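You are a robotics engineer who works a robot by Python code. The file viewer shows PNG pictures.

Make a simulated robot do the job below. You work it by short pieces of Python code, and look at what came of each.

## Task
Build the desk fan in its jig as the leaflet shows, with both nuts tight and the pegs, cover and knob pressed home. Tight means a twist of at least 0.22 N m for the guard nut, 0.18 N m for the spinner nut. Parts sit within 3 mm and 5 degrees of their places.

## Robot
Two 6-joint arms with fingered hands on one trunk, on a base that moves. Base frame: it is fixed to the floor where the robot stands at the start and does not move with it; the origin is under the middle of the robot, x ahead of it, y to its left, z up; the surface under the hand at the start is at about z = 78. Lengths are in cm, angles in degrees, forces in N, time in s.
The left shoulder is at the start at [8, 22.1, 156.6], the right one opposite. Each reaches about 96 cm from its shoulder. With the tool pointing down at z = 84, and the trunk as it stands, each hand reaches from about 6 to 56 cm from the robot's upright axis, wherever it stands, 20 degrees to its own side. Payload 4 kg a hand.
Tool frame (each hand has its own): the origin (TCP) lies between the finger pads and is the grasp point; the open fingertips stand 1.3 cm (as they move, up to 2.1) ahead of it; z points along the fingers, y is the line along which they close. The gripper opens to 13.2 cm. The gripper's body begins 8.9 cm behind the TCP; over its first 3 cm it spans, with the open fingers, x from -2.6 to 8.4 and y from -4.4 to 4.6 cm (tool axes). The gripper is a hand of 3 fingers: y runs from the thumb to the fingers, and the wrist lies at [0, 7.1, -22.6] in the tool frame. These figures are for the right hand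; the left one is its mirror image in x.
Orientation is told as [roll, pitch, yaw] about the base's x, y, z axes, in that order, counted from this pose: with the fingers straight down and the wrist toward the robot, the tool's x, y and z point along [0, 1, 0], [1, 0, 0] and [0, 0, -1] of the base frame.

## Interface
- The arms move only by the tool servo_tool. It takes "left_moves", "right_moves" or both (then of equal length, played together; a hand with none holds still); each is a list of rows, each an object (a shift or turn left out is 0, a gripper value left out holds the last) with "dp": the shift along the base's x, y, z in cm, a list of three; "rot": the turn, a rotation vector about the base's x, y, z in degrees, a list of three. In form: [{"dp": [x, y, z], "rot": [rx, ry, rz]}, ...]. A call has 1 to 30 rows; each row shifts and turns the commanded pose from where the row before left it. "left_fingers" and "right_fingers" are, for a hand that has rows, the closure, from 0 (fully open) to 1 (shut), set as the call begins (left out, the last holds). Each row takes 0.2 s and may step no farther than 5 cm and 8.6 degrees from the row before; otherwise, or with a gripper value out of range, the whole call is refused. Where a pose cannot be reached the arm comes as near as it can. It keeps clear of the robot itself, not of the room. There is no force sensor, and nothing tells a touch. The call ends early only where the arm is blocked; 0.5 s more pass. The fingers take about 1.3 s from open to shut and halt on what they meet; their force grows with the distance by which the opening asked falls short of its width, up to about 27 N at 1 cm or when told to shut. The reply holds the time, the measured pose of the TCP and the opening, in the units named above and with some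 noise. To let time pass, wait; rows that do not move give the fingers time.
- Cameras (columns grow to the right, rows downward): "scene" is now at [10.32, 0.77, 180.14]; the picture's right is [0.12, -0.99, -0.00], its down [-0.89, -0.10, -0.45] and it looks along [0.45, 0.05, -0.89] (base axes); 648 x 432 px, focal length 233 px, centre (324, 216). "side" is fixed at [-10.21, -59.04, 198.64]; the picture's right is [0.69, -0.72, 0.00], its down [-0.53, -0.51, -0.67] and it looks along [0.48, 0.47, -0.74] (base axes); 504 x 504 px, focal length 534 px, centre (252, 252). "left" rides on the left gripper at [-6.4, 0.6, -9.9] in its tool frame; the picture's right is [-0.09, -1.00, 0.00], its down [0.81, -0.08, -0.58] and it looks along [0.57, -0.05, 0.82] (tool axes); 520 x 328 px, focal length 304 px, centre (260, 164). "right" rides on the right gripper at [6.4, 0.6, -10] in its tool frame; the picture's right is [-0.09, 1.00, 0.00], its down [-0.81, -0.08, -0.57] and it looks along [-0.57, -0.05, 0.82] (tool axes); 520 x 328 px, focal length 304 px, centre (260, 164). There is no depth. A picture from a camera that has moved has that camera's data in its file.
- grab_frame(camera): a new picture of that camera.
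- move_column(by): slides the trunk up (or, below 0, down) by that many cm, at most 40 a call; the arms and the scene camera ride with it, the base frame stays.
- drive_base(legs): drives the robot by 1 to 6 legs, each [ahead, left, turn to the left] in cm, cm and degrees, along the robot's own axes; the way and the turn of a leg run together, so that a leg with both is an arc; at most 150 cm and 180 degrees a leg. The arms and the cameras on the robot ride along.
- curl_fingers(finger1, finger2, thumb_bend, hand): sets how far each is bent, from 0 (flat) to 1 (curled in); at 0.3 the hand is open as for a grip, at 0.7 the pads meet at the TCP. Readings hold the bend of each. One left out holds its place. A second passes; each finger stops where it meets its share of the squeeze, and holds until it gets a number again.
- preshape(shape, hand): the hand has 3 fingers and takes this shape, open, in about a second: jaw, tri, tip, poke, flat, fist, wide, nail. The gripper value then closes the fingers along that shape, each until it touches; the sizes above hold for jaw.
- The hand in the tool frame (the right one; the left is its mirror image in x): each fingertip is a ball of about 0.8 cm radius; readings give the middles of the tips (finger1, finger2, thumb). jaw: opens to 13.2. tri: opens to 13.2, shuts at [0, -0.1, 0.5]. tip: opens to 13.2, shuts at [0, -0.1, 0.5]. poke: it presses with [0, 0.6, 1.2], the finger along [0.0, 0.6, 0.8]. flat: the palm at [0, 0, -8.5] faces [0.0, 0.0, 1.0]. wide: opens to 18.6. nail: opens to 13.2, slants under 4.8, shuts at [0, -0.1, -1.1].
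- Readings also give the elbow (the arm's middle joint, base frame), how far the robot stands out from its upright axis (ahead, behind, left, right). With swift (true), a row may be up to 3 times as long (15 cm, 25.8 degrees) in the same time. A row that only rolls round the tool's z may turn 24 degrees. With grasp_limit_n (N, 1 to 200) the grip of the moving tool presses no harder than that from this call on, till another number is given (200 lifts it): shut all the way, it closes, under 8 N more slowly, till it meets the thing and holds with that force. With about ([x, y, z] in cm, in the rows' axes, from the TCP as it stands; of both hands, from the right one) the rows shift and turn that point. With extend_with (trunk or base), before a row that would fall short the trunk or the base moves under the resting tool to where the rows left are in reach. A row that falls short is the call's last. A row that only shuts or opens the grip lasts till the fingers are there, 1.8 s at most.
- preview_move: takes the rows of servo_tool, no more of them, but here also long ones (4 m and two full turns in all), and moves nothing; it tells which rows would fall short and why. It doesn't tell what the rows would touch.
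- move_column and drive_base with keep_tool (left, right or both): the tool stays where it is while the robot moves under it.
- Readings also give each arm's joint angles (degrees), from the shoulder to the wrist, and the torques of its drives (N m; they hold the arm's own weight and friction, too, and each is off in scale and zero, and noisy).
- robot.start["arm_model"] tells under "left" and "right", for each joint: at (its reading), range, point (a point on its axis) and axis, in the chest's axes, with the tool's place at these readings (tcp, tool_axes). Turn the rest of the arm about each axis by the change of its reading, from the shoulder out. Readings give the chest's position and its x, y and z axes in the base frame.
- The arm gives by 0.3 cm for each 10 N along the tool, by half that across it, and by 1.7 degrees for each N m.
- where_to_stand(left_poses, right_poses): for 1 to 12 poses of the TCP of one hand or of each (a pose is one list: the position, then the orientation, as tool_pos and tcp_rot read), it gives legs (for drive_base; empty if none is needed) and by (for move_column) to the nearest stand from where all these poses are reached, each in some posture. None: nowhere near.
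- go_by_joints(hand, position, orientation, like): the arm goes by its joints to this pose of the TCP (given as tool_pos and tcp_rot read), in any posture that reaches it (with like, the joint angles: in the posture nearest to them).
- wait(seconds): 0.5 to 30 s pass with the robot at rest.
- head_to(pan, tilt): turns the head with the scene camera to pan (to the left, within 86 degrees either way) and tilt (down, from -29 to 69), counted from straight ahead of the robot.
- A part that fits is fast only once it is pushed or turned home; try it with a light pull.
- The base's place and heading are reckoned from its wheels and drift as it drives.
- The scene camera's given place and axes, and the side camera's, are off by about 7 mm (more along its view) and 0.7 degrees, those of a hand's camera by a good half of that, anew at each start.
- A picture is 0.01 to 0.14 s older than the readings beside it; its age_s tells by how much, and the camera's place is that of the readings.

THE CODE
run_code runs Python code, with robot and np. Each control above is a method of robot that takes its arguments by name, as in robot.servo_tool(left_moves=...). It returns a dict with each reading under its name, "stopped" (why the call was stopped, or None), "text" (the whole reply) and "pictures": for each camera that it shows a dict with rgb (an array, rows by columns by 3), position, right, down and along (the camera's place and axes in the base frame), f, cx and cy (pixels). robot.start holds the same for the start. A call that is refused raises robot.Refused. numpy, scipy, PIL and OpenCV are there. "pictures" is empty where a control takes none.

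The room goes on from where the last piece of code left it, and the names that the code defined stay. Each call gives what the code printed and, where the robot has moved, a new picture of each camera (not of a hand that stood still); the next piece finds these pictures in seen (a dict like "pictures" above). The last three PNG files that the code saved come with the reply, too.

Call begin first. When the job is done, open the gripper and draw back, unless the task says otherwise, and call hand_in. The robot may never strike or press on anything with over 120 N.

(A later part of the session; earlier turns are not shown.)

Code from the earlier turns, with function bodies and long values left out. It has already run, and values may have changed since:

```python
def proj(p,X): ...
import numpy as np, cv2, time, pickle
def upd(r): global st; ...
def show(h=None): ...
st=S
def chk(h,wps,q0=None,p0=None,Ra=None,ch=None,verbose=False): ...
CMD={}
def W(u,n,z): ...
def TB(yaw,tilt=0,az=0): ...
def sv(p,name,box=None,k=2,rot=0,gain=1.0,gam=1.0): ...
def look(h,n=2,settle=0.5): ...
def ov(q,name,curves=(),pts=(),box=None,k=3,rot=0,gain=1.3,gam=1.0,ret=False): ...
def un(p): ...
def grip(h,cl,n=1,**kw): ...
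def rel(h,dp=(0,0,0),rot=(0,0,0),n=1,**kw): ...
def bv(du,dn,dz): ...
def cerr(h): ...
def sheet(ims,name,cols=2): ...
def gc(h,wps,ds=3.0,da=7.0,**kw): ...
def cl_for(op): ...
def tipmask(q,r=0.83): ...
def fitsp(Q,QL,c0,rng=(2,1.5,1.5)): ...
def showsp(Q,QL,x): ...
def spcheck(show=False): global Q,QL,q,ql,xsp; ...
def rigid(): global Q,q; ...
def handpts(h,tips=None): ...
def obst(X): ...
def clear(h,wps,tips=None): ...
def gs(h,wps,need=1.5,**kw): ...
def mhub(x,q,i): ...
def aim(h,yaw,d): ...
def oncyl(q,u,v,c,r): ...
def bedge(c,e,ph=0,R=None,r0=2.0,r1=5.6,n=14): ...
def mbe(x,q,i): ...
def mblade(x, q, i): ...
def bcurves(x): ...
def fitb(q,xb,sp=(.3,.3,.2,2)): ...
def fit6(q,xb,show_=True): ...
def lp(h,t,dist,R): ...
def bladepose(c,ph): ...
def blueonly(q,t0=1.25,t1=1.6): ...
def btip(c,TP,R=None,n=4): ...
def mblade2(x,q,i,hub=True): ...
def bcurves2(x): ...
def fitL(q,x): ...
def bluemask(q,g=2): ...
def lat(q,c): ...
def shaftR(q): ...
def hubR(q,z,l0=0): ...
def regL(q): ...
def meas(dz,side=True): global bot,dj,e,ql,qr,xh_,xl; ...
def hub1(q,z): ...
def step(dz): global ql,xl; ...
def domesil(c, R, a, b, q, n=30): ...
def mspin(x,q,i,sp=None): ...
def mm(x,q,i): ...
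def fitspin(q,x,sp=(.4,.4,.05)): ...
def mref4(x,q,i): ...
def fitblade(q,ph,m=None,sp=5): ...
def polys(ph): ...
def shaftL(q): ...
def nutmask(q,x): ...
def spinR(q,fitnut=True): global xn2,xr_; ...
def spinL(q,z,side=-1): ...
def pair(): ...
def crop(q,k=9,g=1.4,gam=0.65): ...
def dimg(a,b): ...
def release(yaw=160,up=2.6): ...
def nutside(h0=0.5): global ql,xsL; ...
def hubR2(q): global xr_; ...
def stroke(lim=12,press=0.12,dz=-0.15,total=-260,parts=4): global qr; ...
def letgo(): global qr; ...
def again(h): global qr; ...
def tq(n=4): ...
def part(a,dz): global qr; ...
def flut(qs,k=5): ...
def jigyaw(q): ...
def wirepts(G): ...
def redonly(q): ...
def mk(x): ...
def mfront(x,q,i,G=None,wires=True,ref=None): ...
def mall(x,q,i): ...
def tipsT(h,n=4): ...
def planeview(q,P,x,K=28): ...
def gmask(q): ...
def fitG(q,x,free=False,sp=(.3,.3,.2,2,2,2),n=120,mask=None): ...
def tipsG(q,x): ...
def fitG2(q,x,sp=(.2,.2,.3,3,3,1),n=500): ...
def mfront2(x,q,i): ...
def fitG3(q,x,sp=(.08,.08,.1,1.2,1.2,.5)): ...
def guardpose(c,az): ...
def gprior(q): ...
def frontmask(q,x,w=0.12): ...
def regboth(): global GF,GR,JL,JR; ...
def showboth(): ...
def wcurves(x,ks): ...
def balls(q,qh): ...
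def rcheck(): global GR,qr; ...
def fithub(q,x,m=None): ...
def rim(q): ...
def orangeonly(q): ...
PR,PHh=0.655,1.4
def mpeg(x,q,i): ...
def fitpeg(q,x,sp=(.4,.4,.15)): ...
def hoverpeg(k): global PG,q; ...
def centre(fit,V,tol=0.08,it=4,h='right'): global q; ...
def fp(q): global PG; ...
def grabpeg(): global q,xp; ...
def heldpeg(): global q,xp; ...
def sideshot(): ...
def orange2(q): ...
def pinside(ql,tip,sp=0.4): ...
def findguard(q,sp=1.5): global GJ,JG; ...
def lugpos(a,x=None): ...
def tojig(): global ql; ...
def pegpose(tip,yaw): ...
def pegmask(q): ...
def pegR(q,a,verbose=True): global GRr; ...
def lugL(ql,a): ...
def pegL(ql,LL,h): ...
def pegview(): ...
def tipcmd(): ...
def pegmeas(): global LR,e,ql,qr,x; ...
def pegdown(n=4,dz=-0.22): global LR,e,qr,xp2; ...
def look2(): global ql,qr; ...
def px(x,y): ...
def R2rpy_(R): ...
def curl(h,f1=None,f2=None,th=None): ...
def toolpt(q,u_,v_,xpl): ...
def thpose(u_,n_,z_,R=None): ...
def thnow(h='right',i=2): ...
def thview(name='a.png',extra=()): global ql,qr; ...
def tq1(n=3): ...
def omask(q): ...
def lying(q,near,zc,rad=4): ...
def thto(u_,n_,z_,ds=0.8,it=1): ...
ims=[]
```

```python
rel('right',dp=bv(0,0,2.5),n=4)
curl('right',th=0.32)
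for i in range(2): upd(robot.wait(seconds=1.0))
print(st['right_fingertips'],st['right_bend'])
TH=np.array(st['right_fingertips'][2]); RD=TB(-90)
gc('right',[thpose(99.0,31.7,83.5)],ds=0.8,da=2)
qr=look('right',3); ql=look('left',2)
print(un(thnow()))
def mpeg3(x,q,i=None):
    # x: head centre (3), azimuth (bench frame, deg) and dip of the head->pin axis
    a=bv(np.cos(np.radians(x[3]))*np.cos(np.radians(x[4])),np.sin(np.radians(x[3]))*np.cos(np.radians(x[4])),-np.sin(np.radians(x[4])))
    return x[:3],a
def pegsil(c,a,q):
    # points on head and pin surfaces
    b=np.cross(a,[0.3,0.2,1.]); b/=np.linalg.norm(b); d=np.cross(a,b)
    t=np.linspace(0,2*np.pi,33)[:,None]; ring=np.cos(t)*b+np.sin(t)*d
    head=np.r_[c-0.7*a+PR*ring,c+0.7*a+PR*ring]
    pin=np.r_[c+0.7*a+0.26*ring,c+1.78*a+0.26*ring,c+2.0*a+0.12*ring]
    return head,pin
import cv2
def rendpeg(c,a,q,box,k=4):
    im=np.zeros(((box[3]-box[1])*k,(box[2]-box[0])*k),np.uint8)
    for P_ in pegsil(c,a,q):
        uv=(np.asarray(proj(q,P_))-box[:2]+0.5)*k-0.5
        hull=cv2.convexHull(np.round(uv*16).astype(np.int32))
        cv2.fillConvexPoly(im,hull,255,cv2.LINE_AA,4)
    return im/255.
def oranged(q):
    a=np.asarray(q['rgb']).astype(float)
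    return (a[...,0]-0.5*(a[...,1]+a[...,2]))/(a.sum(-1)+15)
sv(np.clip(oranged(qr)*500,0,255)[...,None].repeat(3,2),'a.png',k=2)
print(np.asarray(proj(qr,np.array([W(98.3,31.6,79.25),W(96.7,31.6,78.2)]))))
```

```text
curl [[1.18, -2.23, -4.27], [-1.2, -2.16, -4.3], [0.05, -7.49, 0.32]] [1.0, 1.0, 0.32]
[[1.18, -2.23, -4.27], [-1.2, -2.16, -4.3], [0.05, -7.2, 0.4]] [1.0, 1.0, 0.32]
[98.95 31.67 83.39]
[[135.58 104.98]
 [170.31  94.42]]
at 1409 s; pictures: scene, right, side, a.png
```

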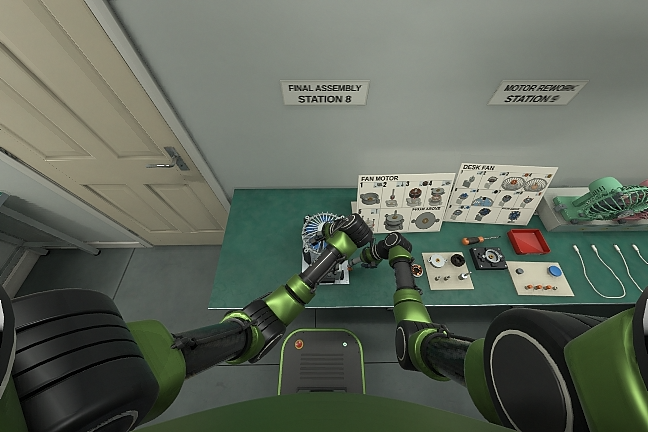

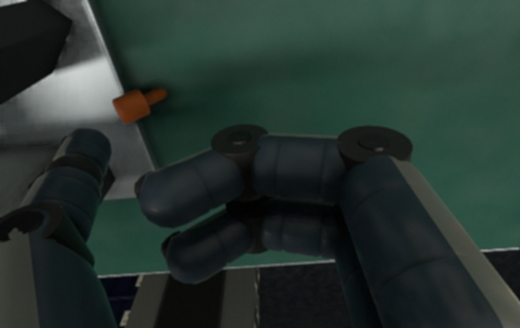

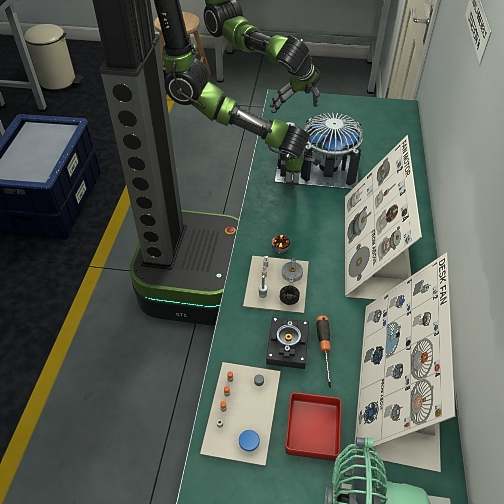

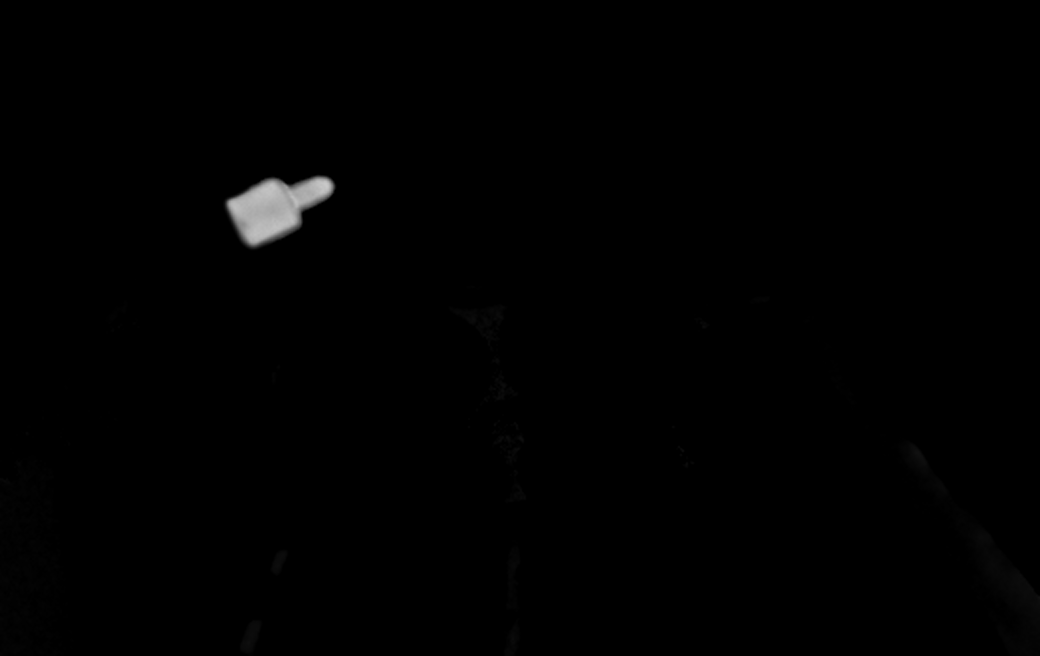

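```python
from scipy.optimize import minimize
def softm(q):
    o=oranged(q); return np.clip((o-0.08)/0.2,0,1)
def fitsil(qs,mod,x0,steps,occ=None,pad=14,verbose=True,it=2):
    x0=np.array(x0,float); data=[]
    for j,q in enumerate(qs):
        c,a=mod(x0); uv=np.asarray(proj(q,np.r_[pegsil(c,a,q)]))
        box=np.r_[np.maximum(uv.min(0)-pad,0),np.minimum(uv.max(0)+pad,[520,328])].astype(int)
        m=softm(q)[box[1]:box[3],box[0]:box[2]]
        wgt=np.ones_like(m) if occ is None or occ[j] is None else occ[j][box[1]:box[3],box[0]:box[2]].astype(float)
        data.append((q,box,m,wgt))
    def cost(d):
        c,a=mod(x0+d*steps); s=0
        for q,box,m,wgt in data:
            r_=cv2.resize(rendpeg(c,a,q,box,3),(m.shape[1],m.shape[0]),interpolation=cv2.INTER_AREA)
            r_=cv2.GaussianBlur(r_,(0,0),0.6)
            s+=(wgt*(r_-m)**2).sum()/max(m.sum(),1)
        return s
    steps=np.array(steps,float); d=np.zeros(len(x0))
    for i in range(it):
        sim=np.r_[[d],d+np.eye(len(x0))*(1.0 if i==0 else 0.4)]
        r=minimize(cost,d,method='Nelder-Mead',options=dict(initial_simplex=sim,xatol=0.01,fatol=1e-5,maxfev=700)); d=r.x
    x=x0+d*steps
    if verbose: print('sil cost %.3f'%r.fun)
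    return x
def silov(q,c,a,name='',k=6,half=45,gain=2.0,ret=True,extra=()):
    cur=[]
    for P_ in pegsil(c,a,q):
        uv=np.asarray(proj(q,P_)); idx=cv2.convexHull(uv.astype(np.float32),returnPoints=False)[:,0]
        cur.append(P_[np.r_[idx,idx[0]]])
    cc=proj(q,c+0.5*a)
    return ov(q,name,curves=cur+list(extra),box=(int(cc[0])-half,int(cc[1])-half,int(cc[0])+half,int(cc[1])+half),k=k,gain=gain,ret=ret)
q1=qr
gc('right',[thpose(101.0,31.0,85.5)],ds=0.8)
gc('right',[thpose(96.0,28.5,86.5)],ds=1.5)
q2=look('right',3); ql=look('left',3)
modP=lambda x:mpeg3(x,None)
xd=fitsil([q1,q2],modP,np.r_[W(98.4,31.6,79.3),180,35],[0.2,0.2,0.2,8,8])
c,a=modP(xd); print(un(c),xd[3:],'tip',un(c+2*a))
sheet([silov(QQ,c,a) for QQ in (q1,q2,ql)],'a.png',3)
```

```text
sil cost 0.072
[98.37 31.72 79.59] [171.77  33.93] tip [96.73 31.95 78.48]
at 1412 s; pictures: scene, right, side, a.png
```

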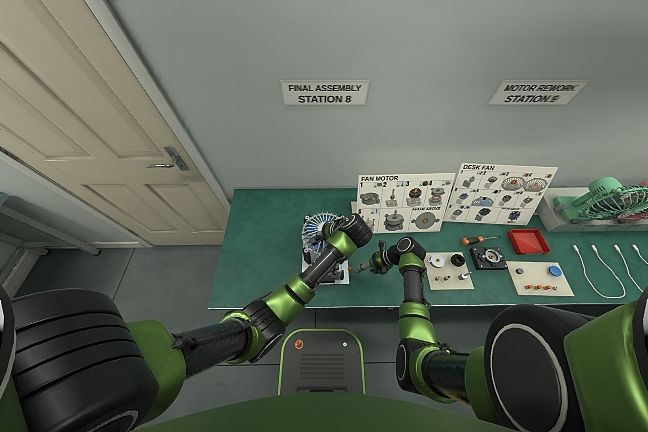

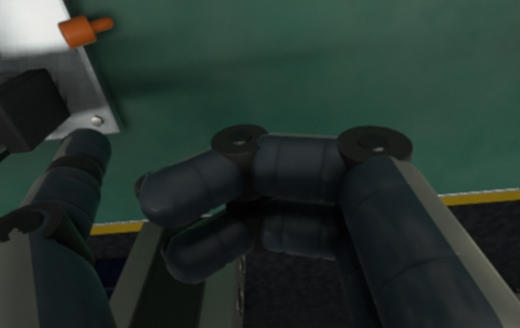

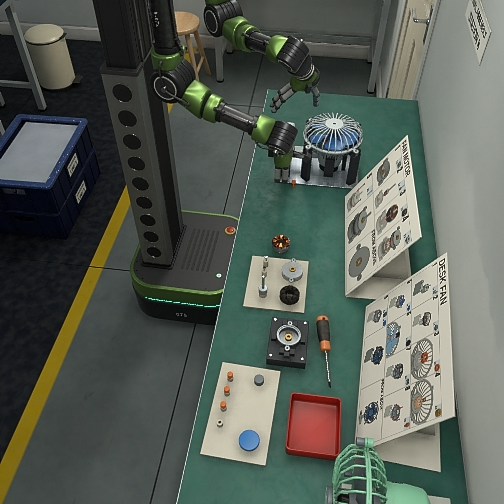

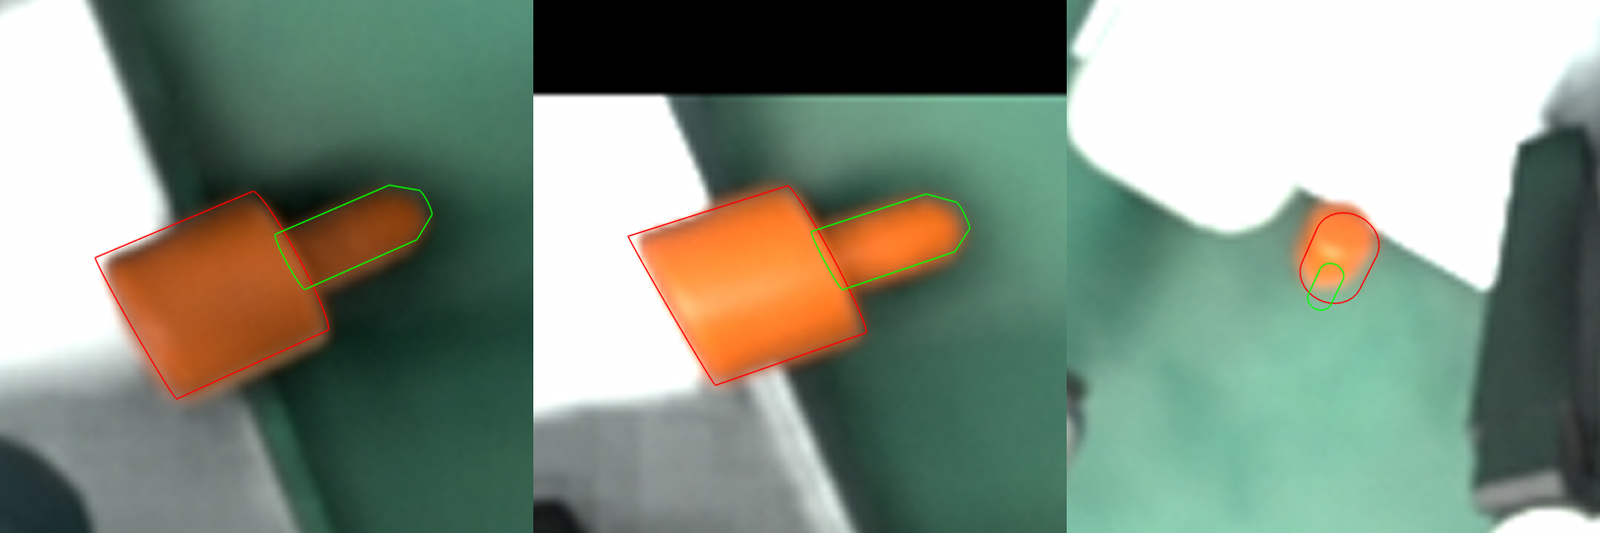

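```python
gc('right',[thpose(100.6,31.6,83.0),thpose(100.6,31.6,80.15)],ds=0.8)
ims=[]
for i in range(6):
    rel('right',dp=bv(-0.5,0,-0.02),n=4)
    qr=look('right',1,0.5)
    print(i,un(thnow()),st['right_fingertips'][2],cerr('right')[:3])
    ims.append(ov(qr,'',box=(50,80,206,200),k=3,gain=2.5,ret=True))
sheet(ims,'b.png',3)
```

```text
0 [100.08  31.66  80.14] [0.05, -7.2, 0.4] [-0.02  0.07 -0.02]
1 [99.42 31.59 80.16] [0.05, -7.2, 0.4] [-0.18 -0.    0.02]
2 [98.99 31.51 80.12] [-0.04, -7.3, 0.36] [-0.21  0.02 -0.04]
3 [98.42 31.48 80.13] [0.02, -7.23, 0.41] [-0.21 -0.08  0.04]
4 [97.93 31.49 80.23] [0.02, -7.23, 0.41] [-0.2  -0.06  0.16]
5 [97.37 31.38 79.88] [0.02, -7.23, 0.41] [-0.26 -0.18 -0.17]
at 1425 s; pictures: scene, right, side, b.png
```

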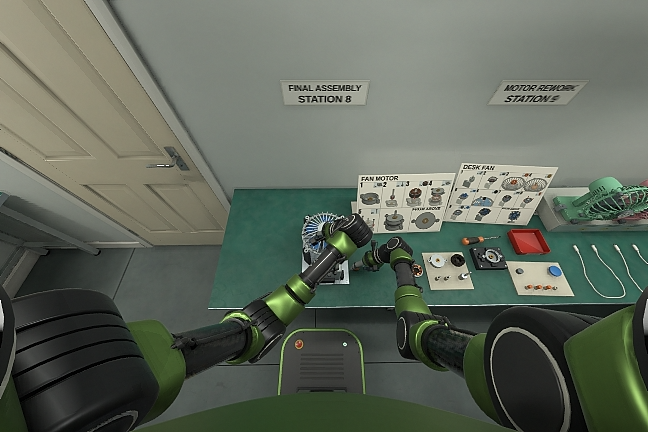

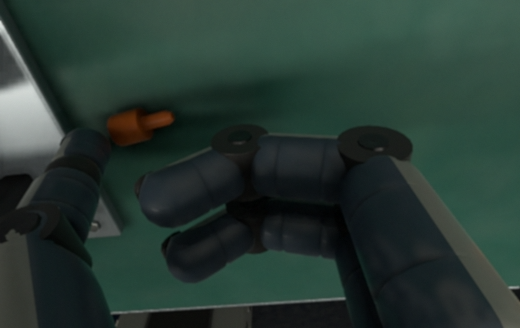

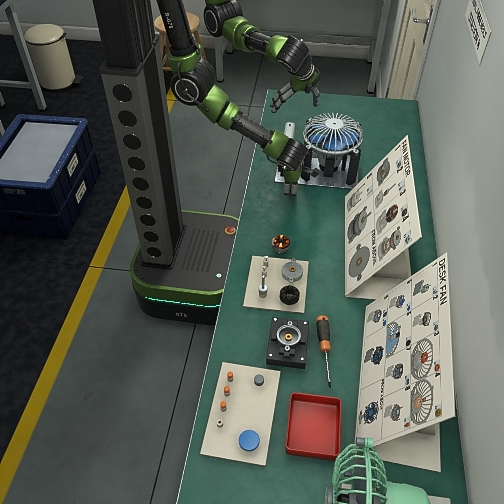

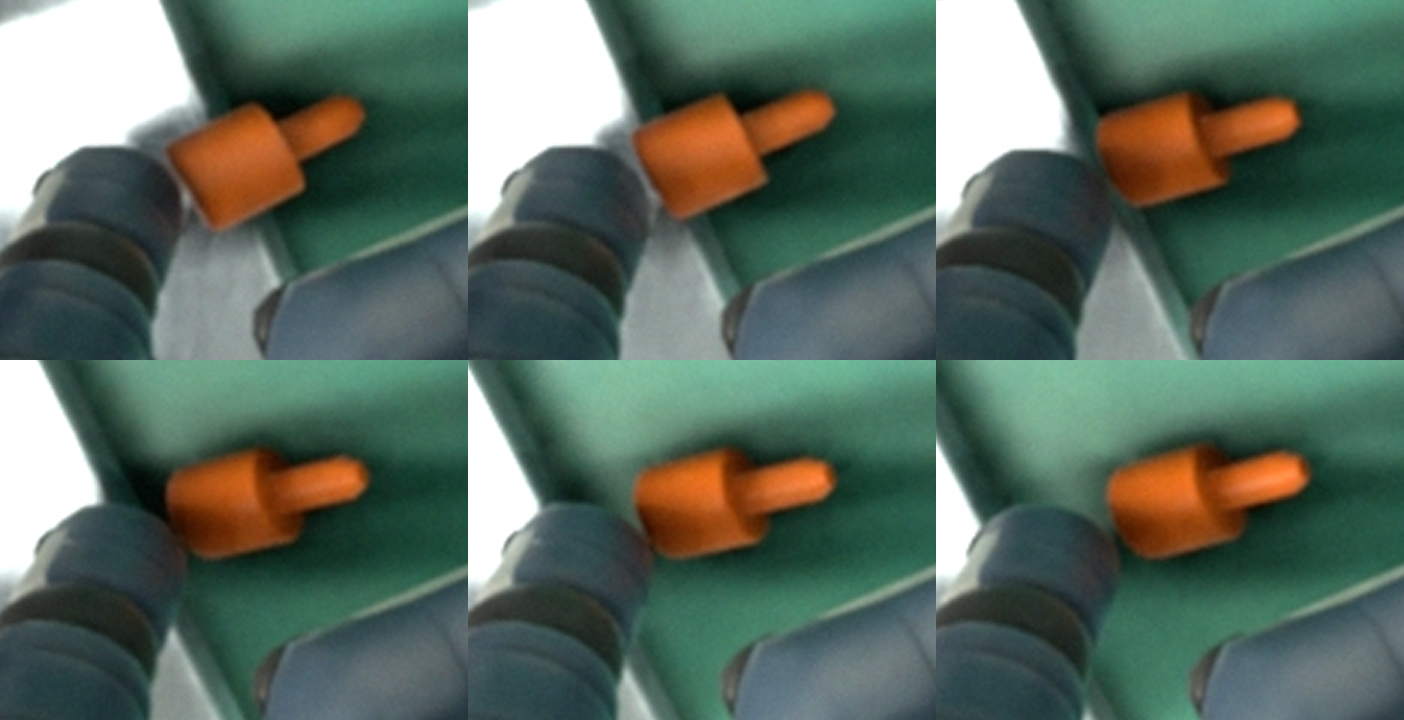

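```python
rel('right',dp=bv(0.15,0.15,-0.35),n=2)
ims=[]
for i in range(6):
    rel('right',dp=bv(-0.6,0.02,0),n=4)
    qr=look('right',1,0.5)
    ims.append(ov(qr,'',box=(50,80,206,200),k=3,gain=2.5,ret=True))
    xl=fitsil([qr],lambda x:mpeg3(np.r_[x[:2],78.76,x[2],0],None),np.r_[(thnow()+bv(-1.3,0,0))[:2],175],[0.2,0.2,8],verbose=False,it=1)
    print(i,un(thnow()),un(np.r_[xl[:2],78.76]),round(xl[2],1))
    if abs(xl[2]-175)>30: break
sheet(ims,'b.png',3)
```

```text
0 [97.06 31.59 79.58] [95.42 31.67 78.76] 169.9
1 [96.44 31.6  79.51] [94.88 31.67 78.76] 172.1
2 [95.83 31.75 79.66] [94.26 31.73 78.76] 170.4
3 [95.02 31.68 79.59] [93.56 31.72 78.76] 169.3
4 [94.59 31.65 79.49] [93.03 31.74 78.76] 166.7
5 [94.09 31.65 79.54] [92.59 31.71 78.76] 166.4
at 1436 s; pictures: scene, right, side, b.png
```

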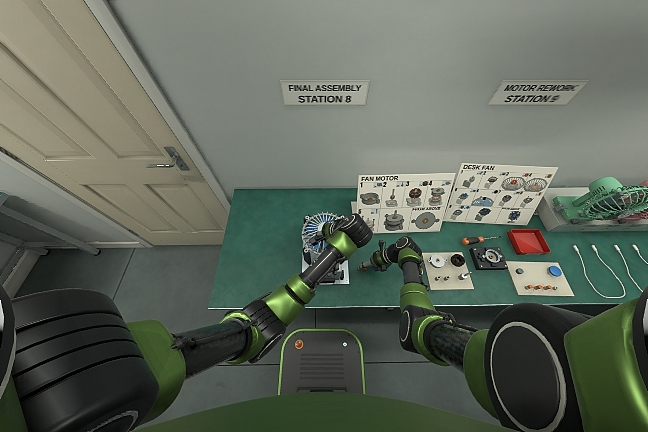

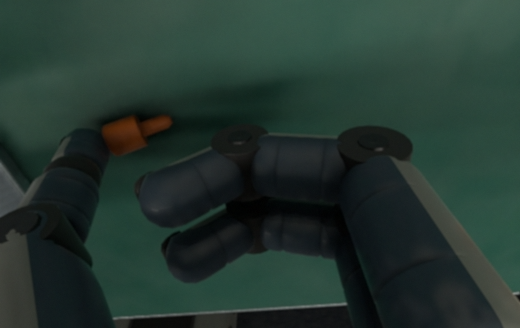

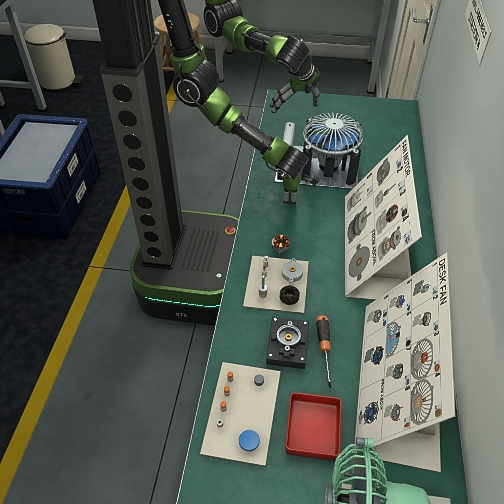

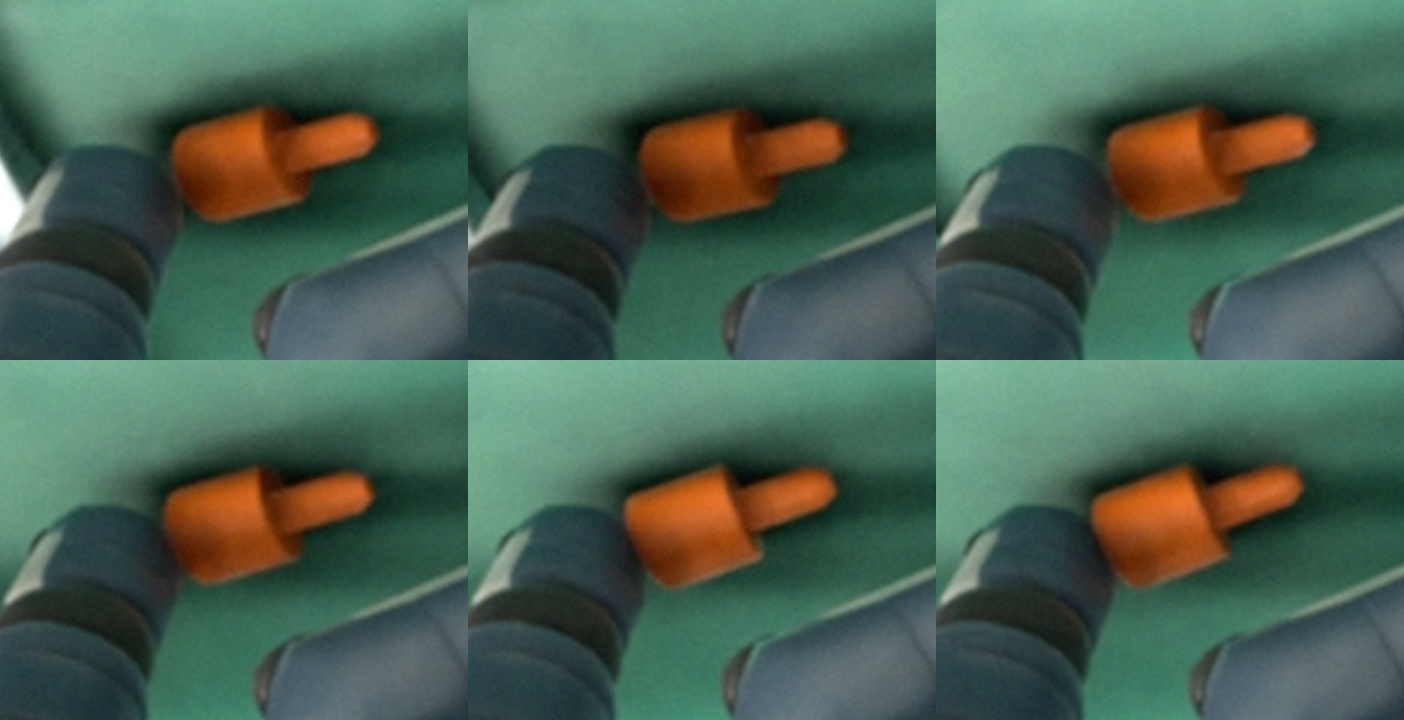

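```python
rel('right',dp=bv(0.7,0,0.1),n=3)
rel('right',dp=bv(0,0,5),n=4)
grip('right',0.0,3,grasp_limit_n=20)
upd(robot.wait(seconds=1.5)); print(st['right_fingertips'],st['right_bend'])
gc('right',[(W(92.0,31.7,82.5),TB(-90))],ds=1.5)
q1=look('right',3); ql=look('left',3)
def lyfit(qs,c0,az,z=78.76,dip=0):
    x=fitsil(qs,lambda x:mpeg3(np.r_[x[:2],z,x[2],dip],None),np.r_[c0[:2],az],[0.2,0.2,8])
    c,a=mpeg3(np.r_[x[:2],z,x[2],dip],None); print('lying',un(c),round(x[2],1)); return c,a,x[2]
c,a,az=lyfit([q1],W(92.7,31.7,78.76),170)
sheet([silov(QQ,c,a) for QQ in (q1,ql)],'a.png',2)
```

```text
grip 0.0 open 13.2 [[1.21, 7.38, 0.62], [-1.15, 7.27, 0.64], [-0.06, -7.51, 0.4]] [0.3, 0.3, 0.3]
[[1.14, 7.41, 0.48], [-1.27, 7.47, 0.61], [-0.06, -7.51, 0.4]] [0.3, 0.3, 0.29]
sil cost 0.032
lying [92.85 31.67 78.76] 173.8
at 1444 s; pictures: scene, right, side, a.png
```

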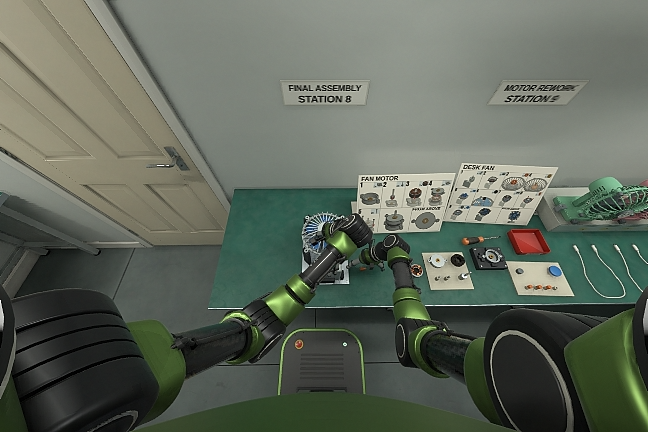

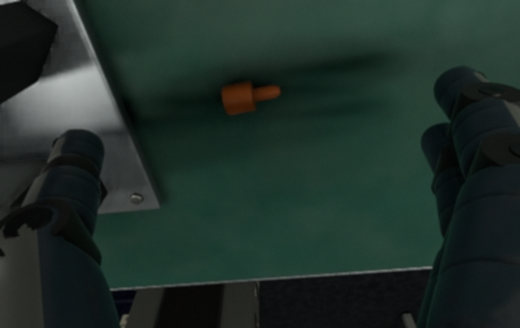

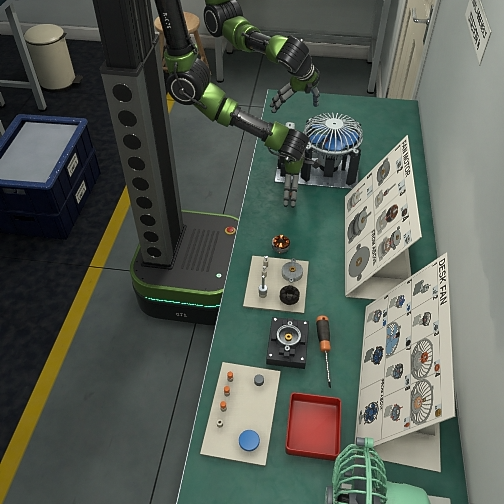

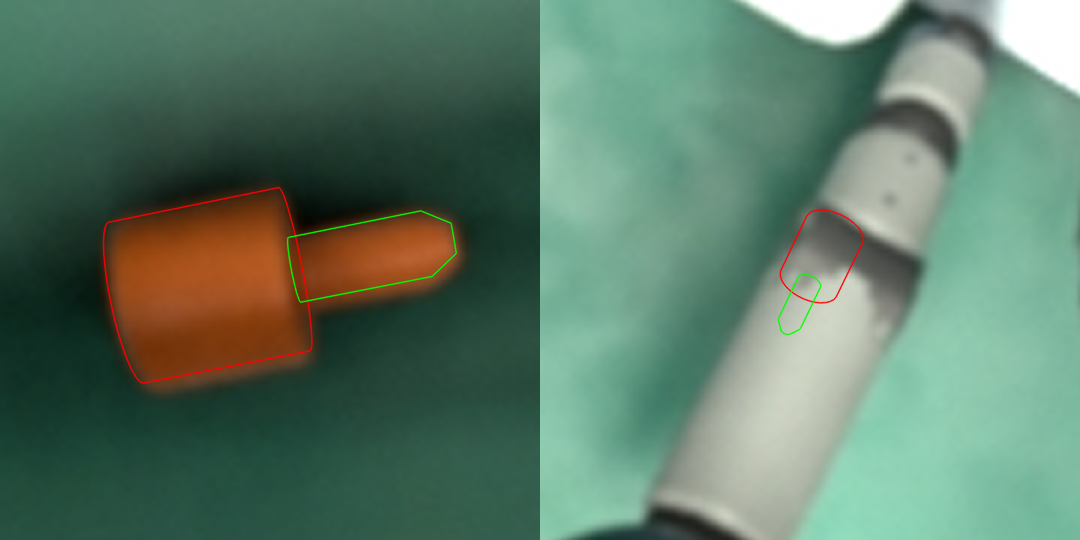

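```python
grip('right',cl_for(1.9),3,grasp_limit_n=20)
upd(robot.wait(seconds=0.5)); tips=np.array(st['right_fingertips']); print(tips)
Rg=TB(90-az)
zb=tips[:,2].mean()
pg=c-0.075*a; pg[2]=78.1+1.2+zb
gc('right',[(pg+[0,0,1.8],Rg)],ds=1.0)
q1=look('right',3)
occ=[tipmask(q1)] if tipmask.__code__.co_argcount>=1 else None
print(np.asarray(occ[0]).dtype,np.asarray(occ[0]).mean())
c,a,az=lyfit([q1],c,az)
print('in tool',q1['tR'].T@(c-q1['tp']),q1['tR'].T@a)
silov(q1,c,a,'a.png',half=70,k=5,ret=False,extra=balls(q1,q1))
```

```text
grip 0.856 open 1.9 [[1.24, 1.65, 0.49], [-1.2, 1.71, 0.5], [-0.02, -1.89, 0.34]] [0.64, 0.65, 0.64]
[[ 1.24  1.65  0.49]
 [-1.2   1.71  0.5 ]
 [-0.05 -1.9   0.42]]
uint8 236.68533067542214
sil cost 0.210
lying [92.8  31.74 78.76] 173.9
in tool [ 0.21 -0.03  2.87] [-0.01  1.   -0.01]
at 1448 s; pictures: scene, right, side, a.png
```

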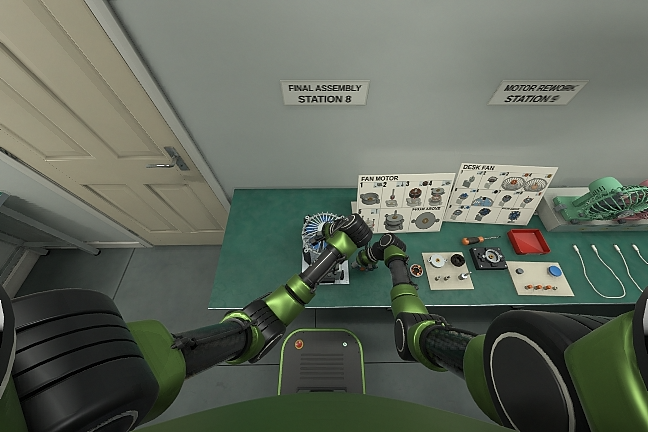

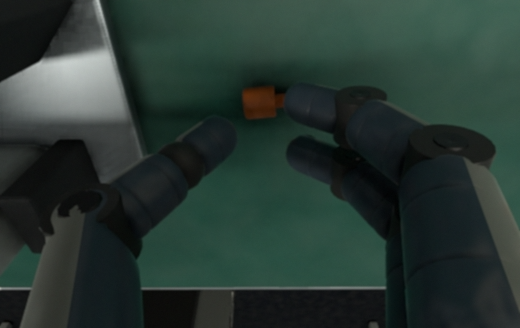

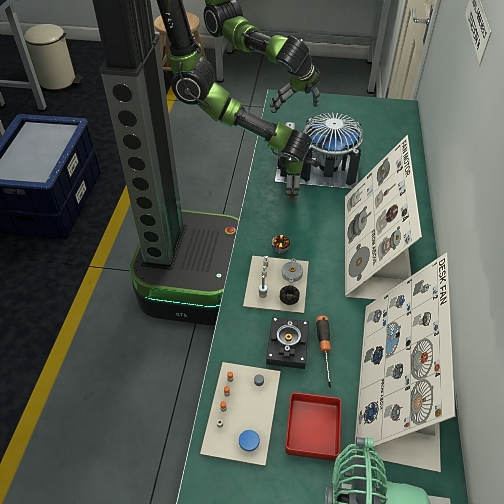

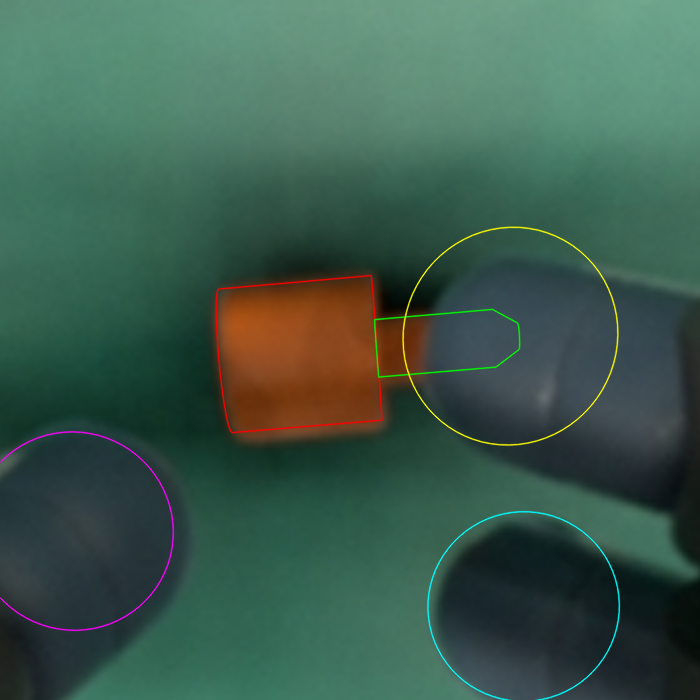

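```python
p,R=CMD['right']
rel('right',dp=R@np.array([0.15,-0.08,0])+[0,0,-0.9],n=3)
q1=look('right',2)
def inh(q,c,a): 
    print('in tool',np.round(q['tR'].T@(c-q['tp']),2),np.round(q['tR'].T@a,2),'tips',q['tips'] if 'tips' in q else '')
inh(q1,c,a)
rel('right',dp=[0,0,-0.85],n=4)
q2=look('right',2); inh(q2,c,a)
grip('right',cl_for(1.05),4,grasp_limit_n=5)
upd(robot.wait(seconds=1.0))
q3=look('right',2); inh(q3,c,a)
sheet([silov(QQ,c,a,half=70,k=4,extra=balls(QQ,QQ)) for QQ in (q1,q2,q3)],'a.png',3)
```

```text
in tool [-0.    0.09  1.81] [-0.01  1.   -0.01] tips [[ 1.24  1.65  0.49]
 [-1.2   1.71  0.5 ]
 [-0.05 -1.9   0.42]]
in tool [-0.14  0.16  1.04] [-0.01  1.   -0.01] tips [[ 1.24  1.65  0.49]
 [-1.2   1.71  0.5 ]
 [-0.05 -1.9   0.42]]
grip 0.92 open 0.97 [[1.16, 1.31, 0.44], [-1.22, 1.25, 0.49], [-0.01, -1.36, 0.36]] [0.67, 0.67, 0.67]
in tool [-0.15  0.17  1.07] [-0.01  1.   -0.  ] tips [[ 1.2   1.28  0.54]
 [-1.22  1.25  0.49]
 [-0.04 -1.28  0.37]]
at 1455 s; pictures: scene, right, side, a.png
```

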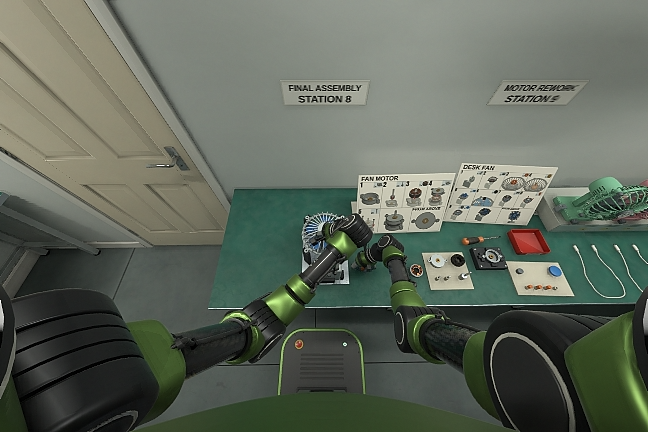

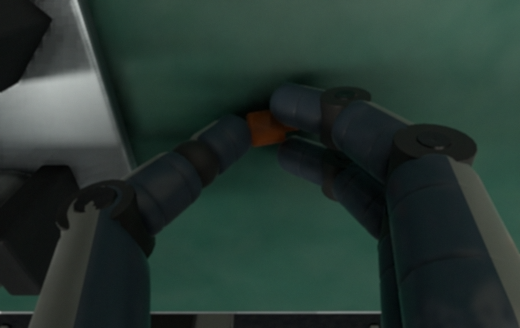

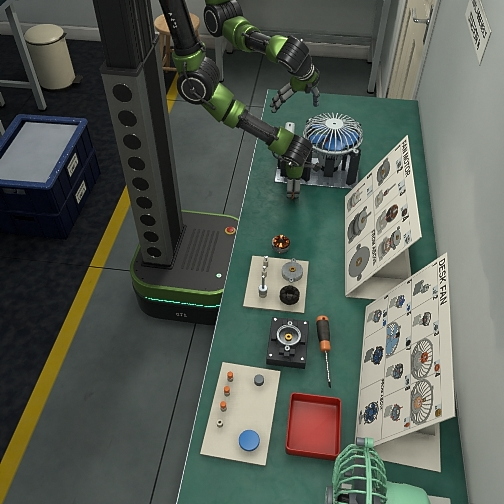

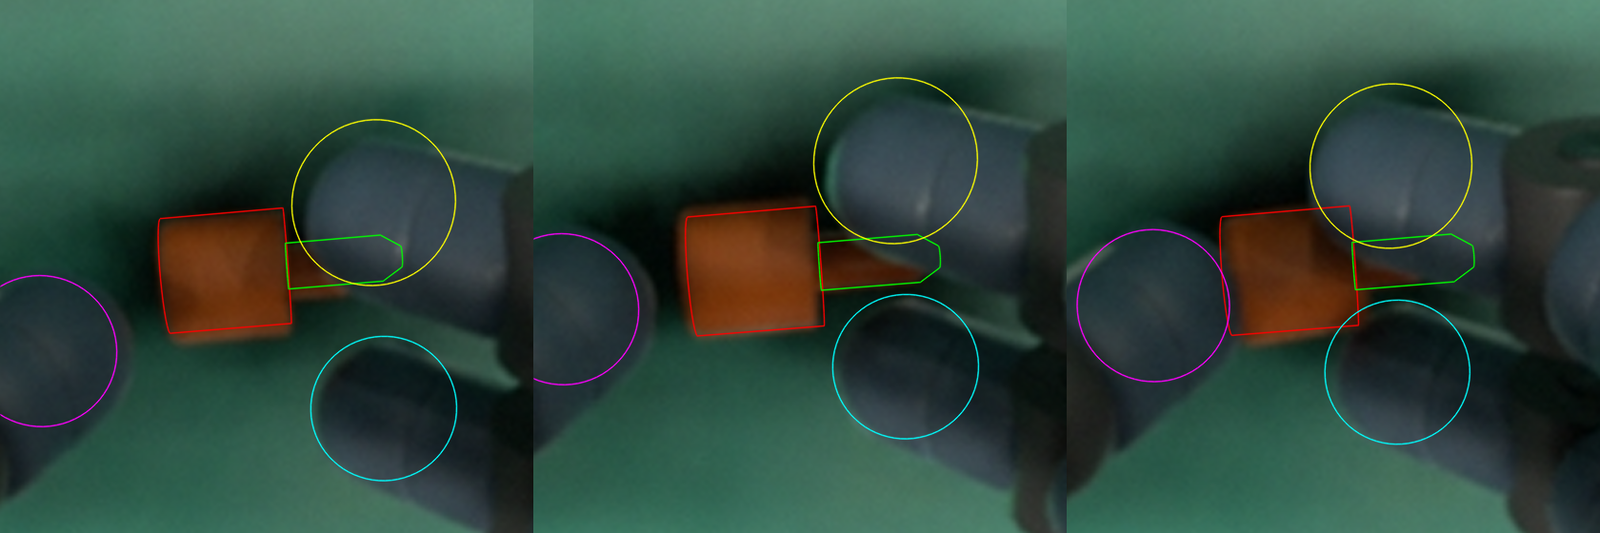

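```python
p,R=CMD['right']
p1=W(86.5,31.0,p[2])
w=[(p1,R),(p1,TB(-30)),(p1,TB(20))]
print(chk('right',w),clear('right',w))
gc('right',w[:1],ds=0.5)
q1=look('right',1)
gc('right',w[1:],da=3)
q2=look('right',1)
sheet([ov(QQ,'',box=(190,60,340,200),k=4,gain=2.2,ret=True) for QQ in (q1,q2)],'a.png',2)
show('right')
```

```text
(np.float64(0.0), np.float64(17.3), array([ -1.,  17.,   0.,  41., -12., -97., -16.])) 0.2
right pos [87.94, 26.48, 79.72] rot [0.3, 0.5, -33.6] open 0.91 q [-0.6, 15.9, 0.0, 43.2, -12.3, -97.7, -16.8] tq [-0.13, 11.95, -0.03, 6.43, -0.03, -0.64, 0.14]
t 1466.7 base [81.97, 74.98, -53.5] chest [82.0, 74.52, 158.34]
at 1467 s; pictures: scene, right, side, a.png
```

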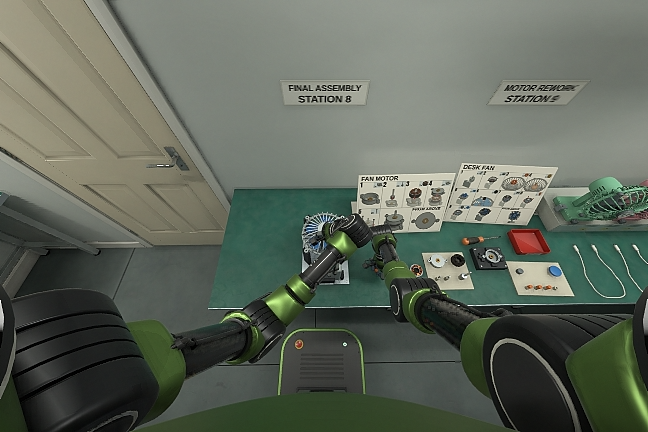

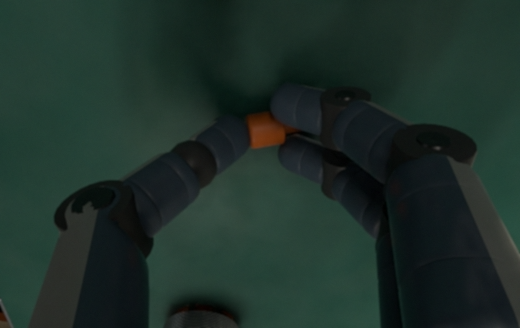

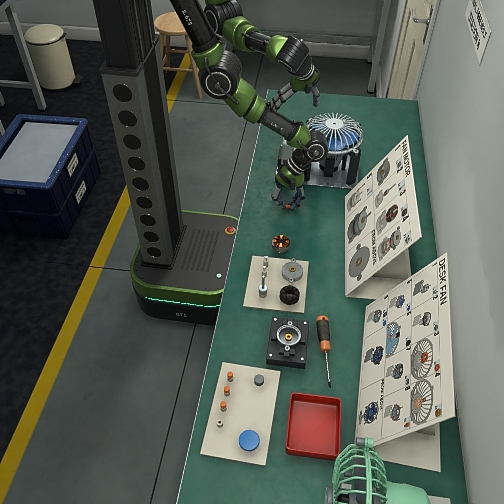

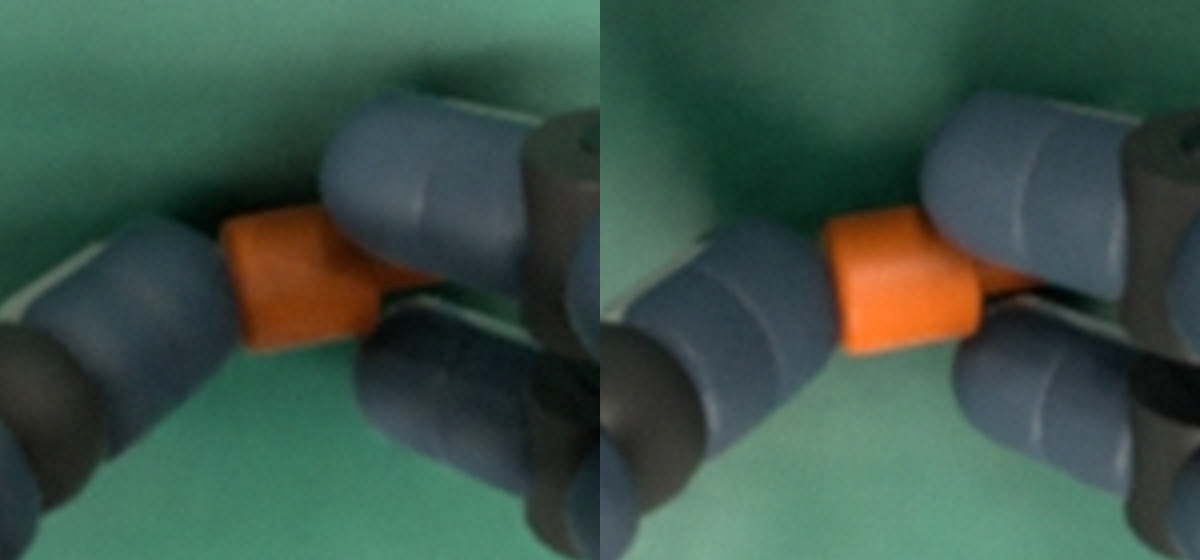

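```python
grip('right',cl_for(2.6),4,grasp_limit_n=20)
rel('right',dp=[0,0,3.5],n=5)
q1=look('right',3)
c,a,az=lyfit([q1],W(86.5,31,78.76),70)
DP=(c,a,az)
sv(q1,'a.png',k=2,gain=2)
curl('right',f1=0.5)
for b in (0.62,0.66,0.68):
    curl('right',f2=b,th=b)
    upd(robot.wait(seconds=1.0)); print(b,st['right_fingertips'],st['right_bend'],st['right_opening'])
q2=look('right',3)
ov(q2,'b.png',curves=balls(q2,q2),box=(180,60,380,220),k=5,gain=2.2)
```

```text
grip 0.803 open 2.68 [[1.17, 2.08, 0.46], [-1.21, 2.1, 0.47], [0.02, -2.2, 0.41]] [0.62, 0.62, 0.62]
sil cost 0.056
lying [86.39 30.89 78.76] 71.5
curl [[1.23, 3.99, 0.52], [-1.21, 2.1, 0.47], [0.02, -2.2, 0.41]] [0.51, 0.62, 0.62]
curl [[1.21, 4.11, 0.5], [-1.21, 2.1, 0.47], [0.02, -2.2, 0.41]] [0.5, 0.62, 0.62]
0.62 [[1.21, 4.11, 0.5], [-1.21, 2.1, 0.47], [0.02, -2.2, 0.41]] [0.5, 0.62, 0.62] 4.85
curl [[1.21, 4.11, 0.5], [-1.2, 1.52, 0.48], [0.09, -1.58, 0.34]] [0.5, 0.66, 0.66]
0.66 [[1.21, 4.11, 0.5], [-1.18, 1.4, 0.55], [0.09, -1.58, 0.34]] [0.5, 0.66, 0.66] 4.27
curl [[1.21, 4.11, 0.5], [-1.21, 1.08, 0.52], [-0.03, -1.17, 0.44]] [0.5, 0.68, 0.68]
0.68 [[1.21, 4.11, 0.5], [-1.21, 1.08, 0.52], [-0.03, -1.17, 0.44]] [0.5, 0.68, 0.68] 3.92
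at 1477 s; pictures: scene, right, side, a.png, b.png
```

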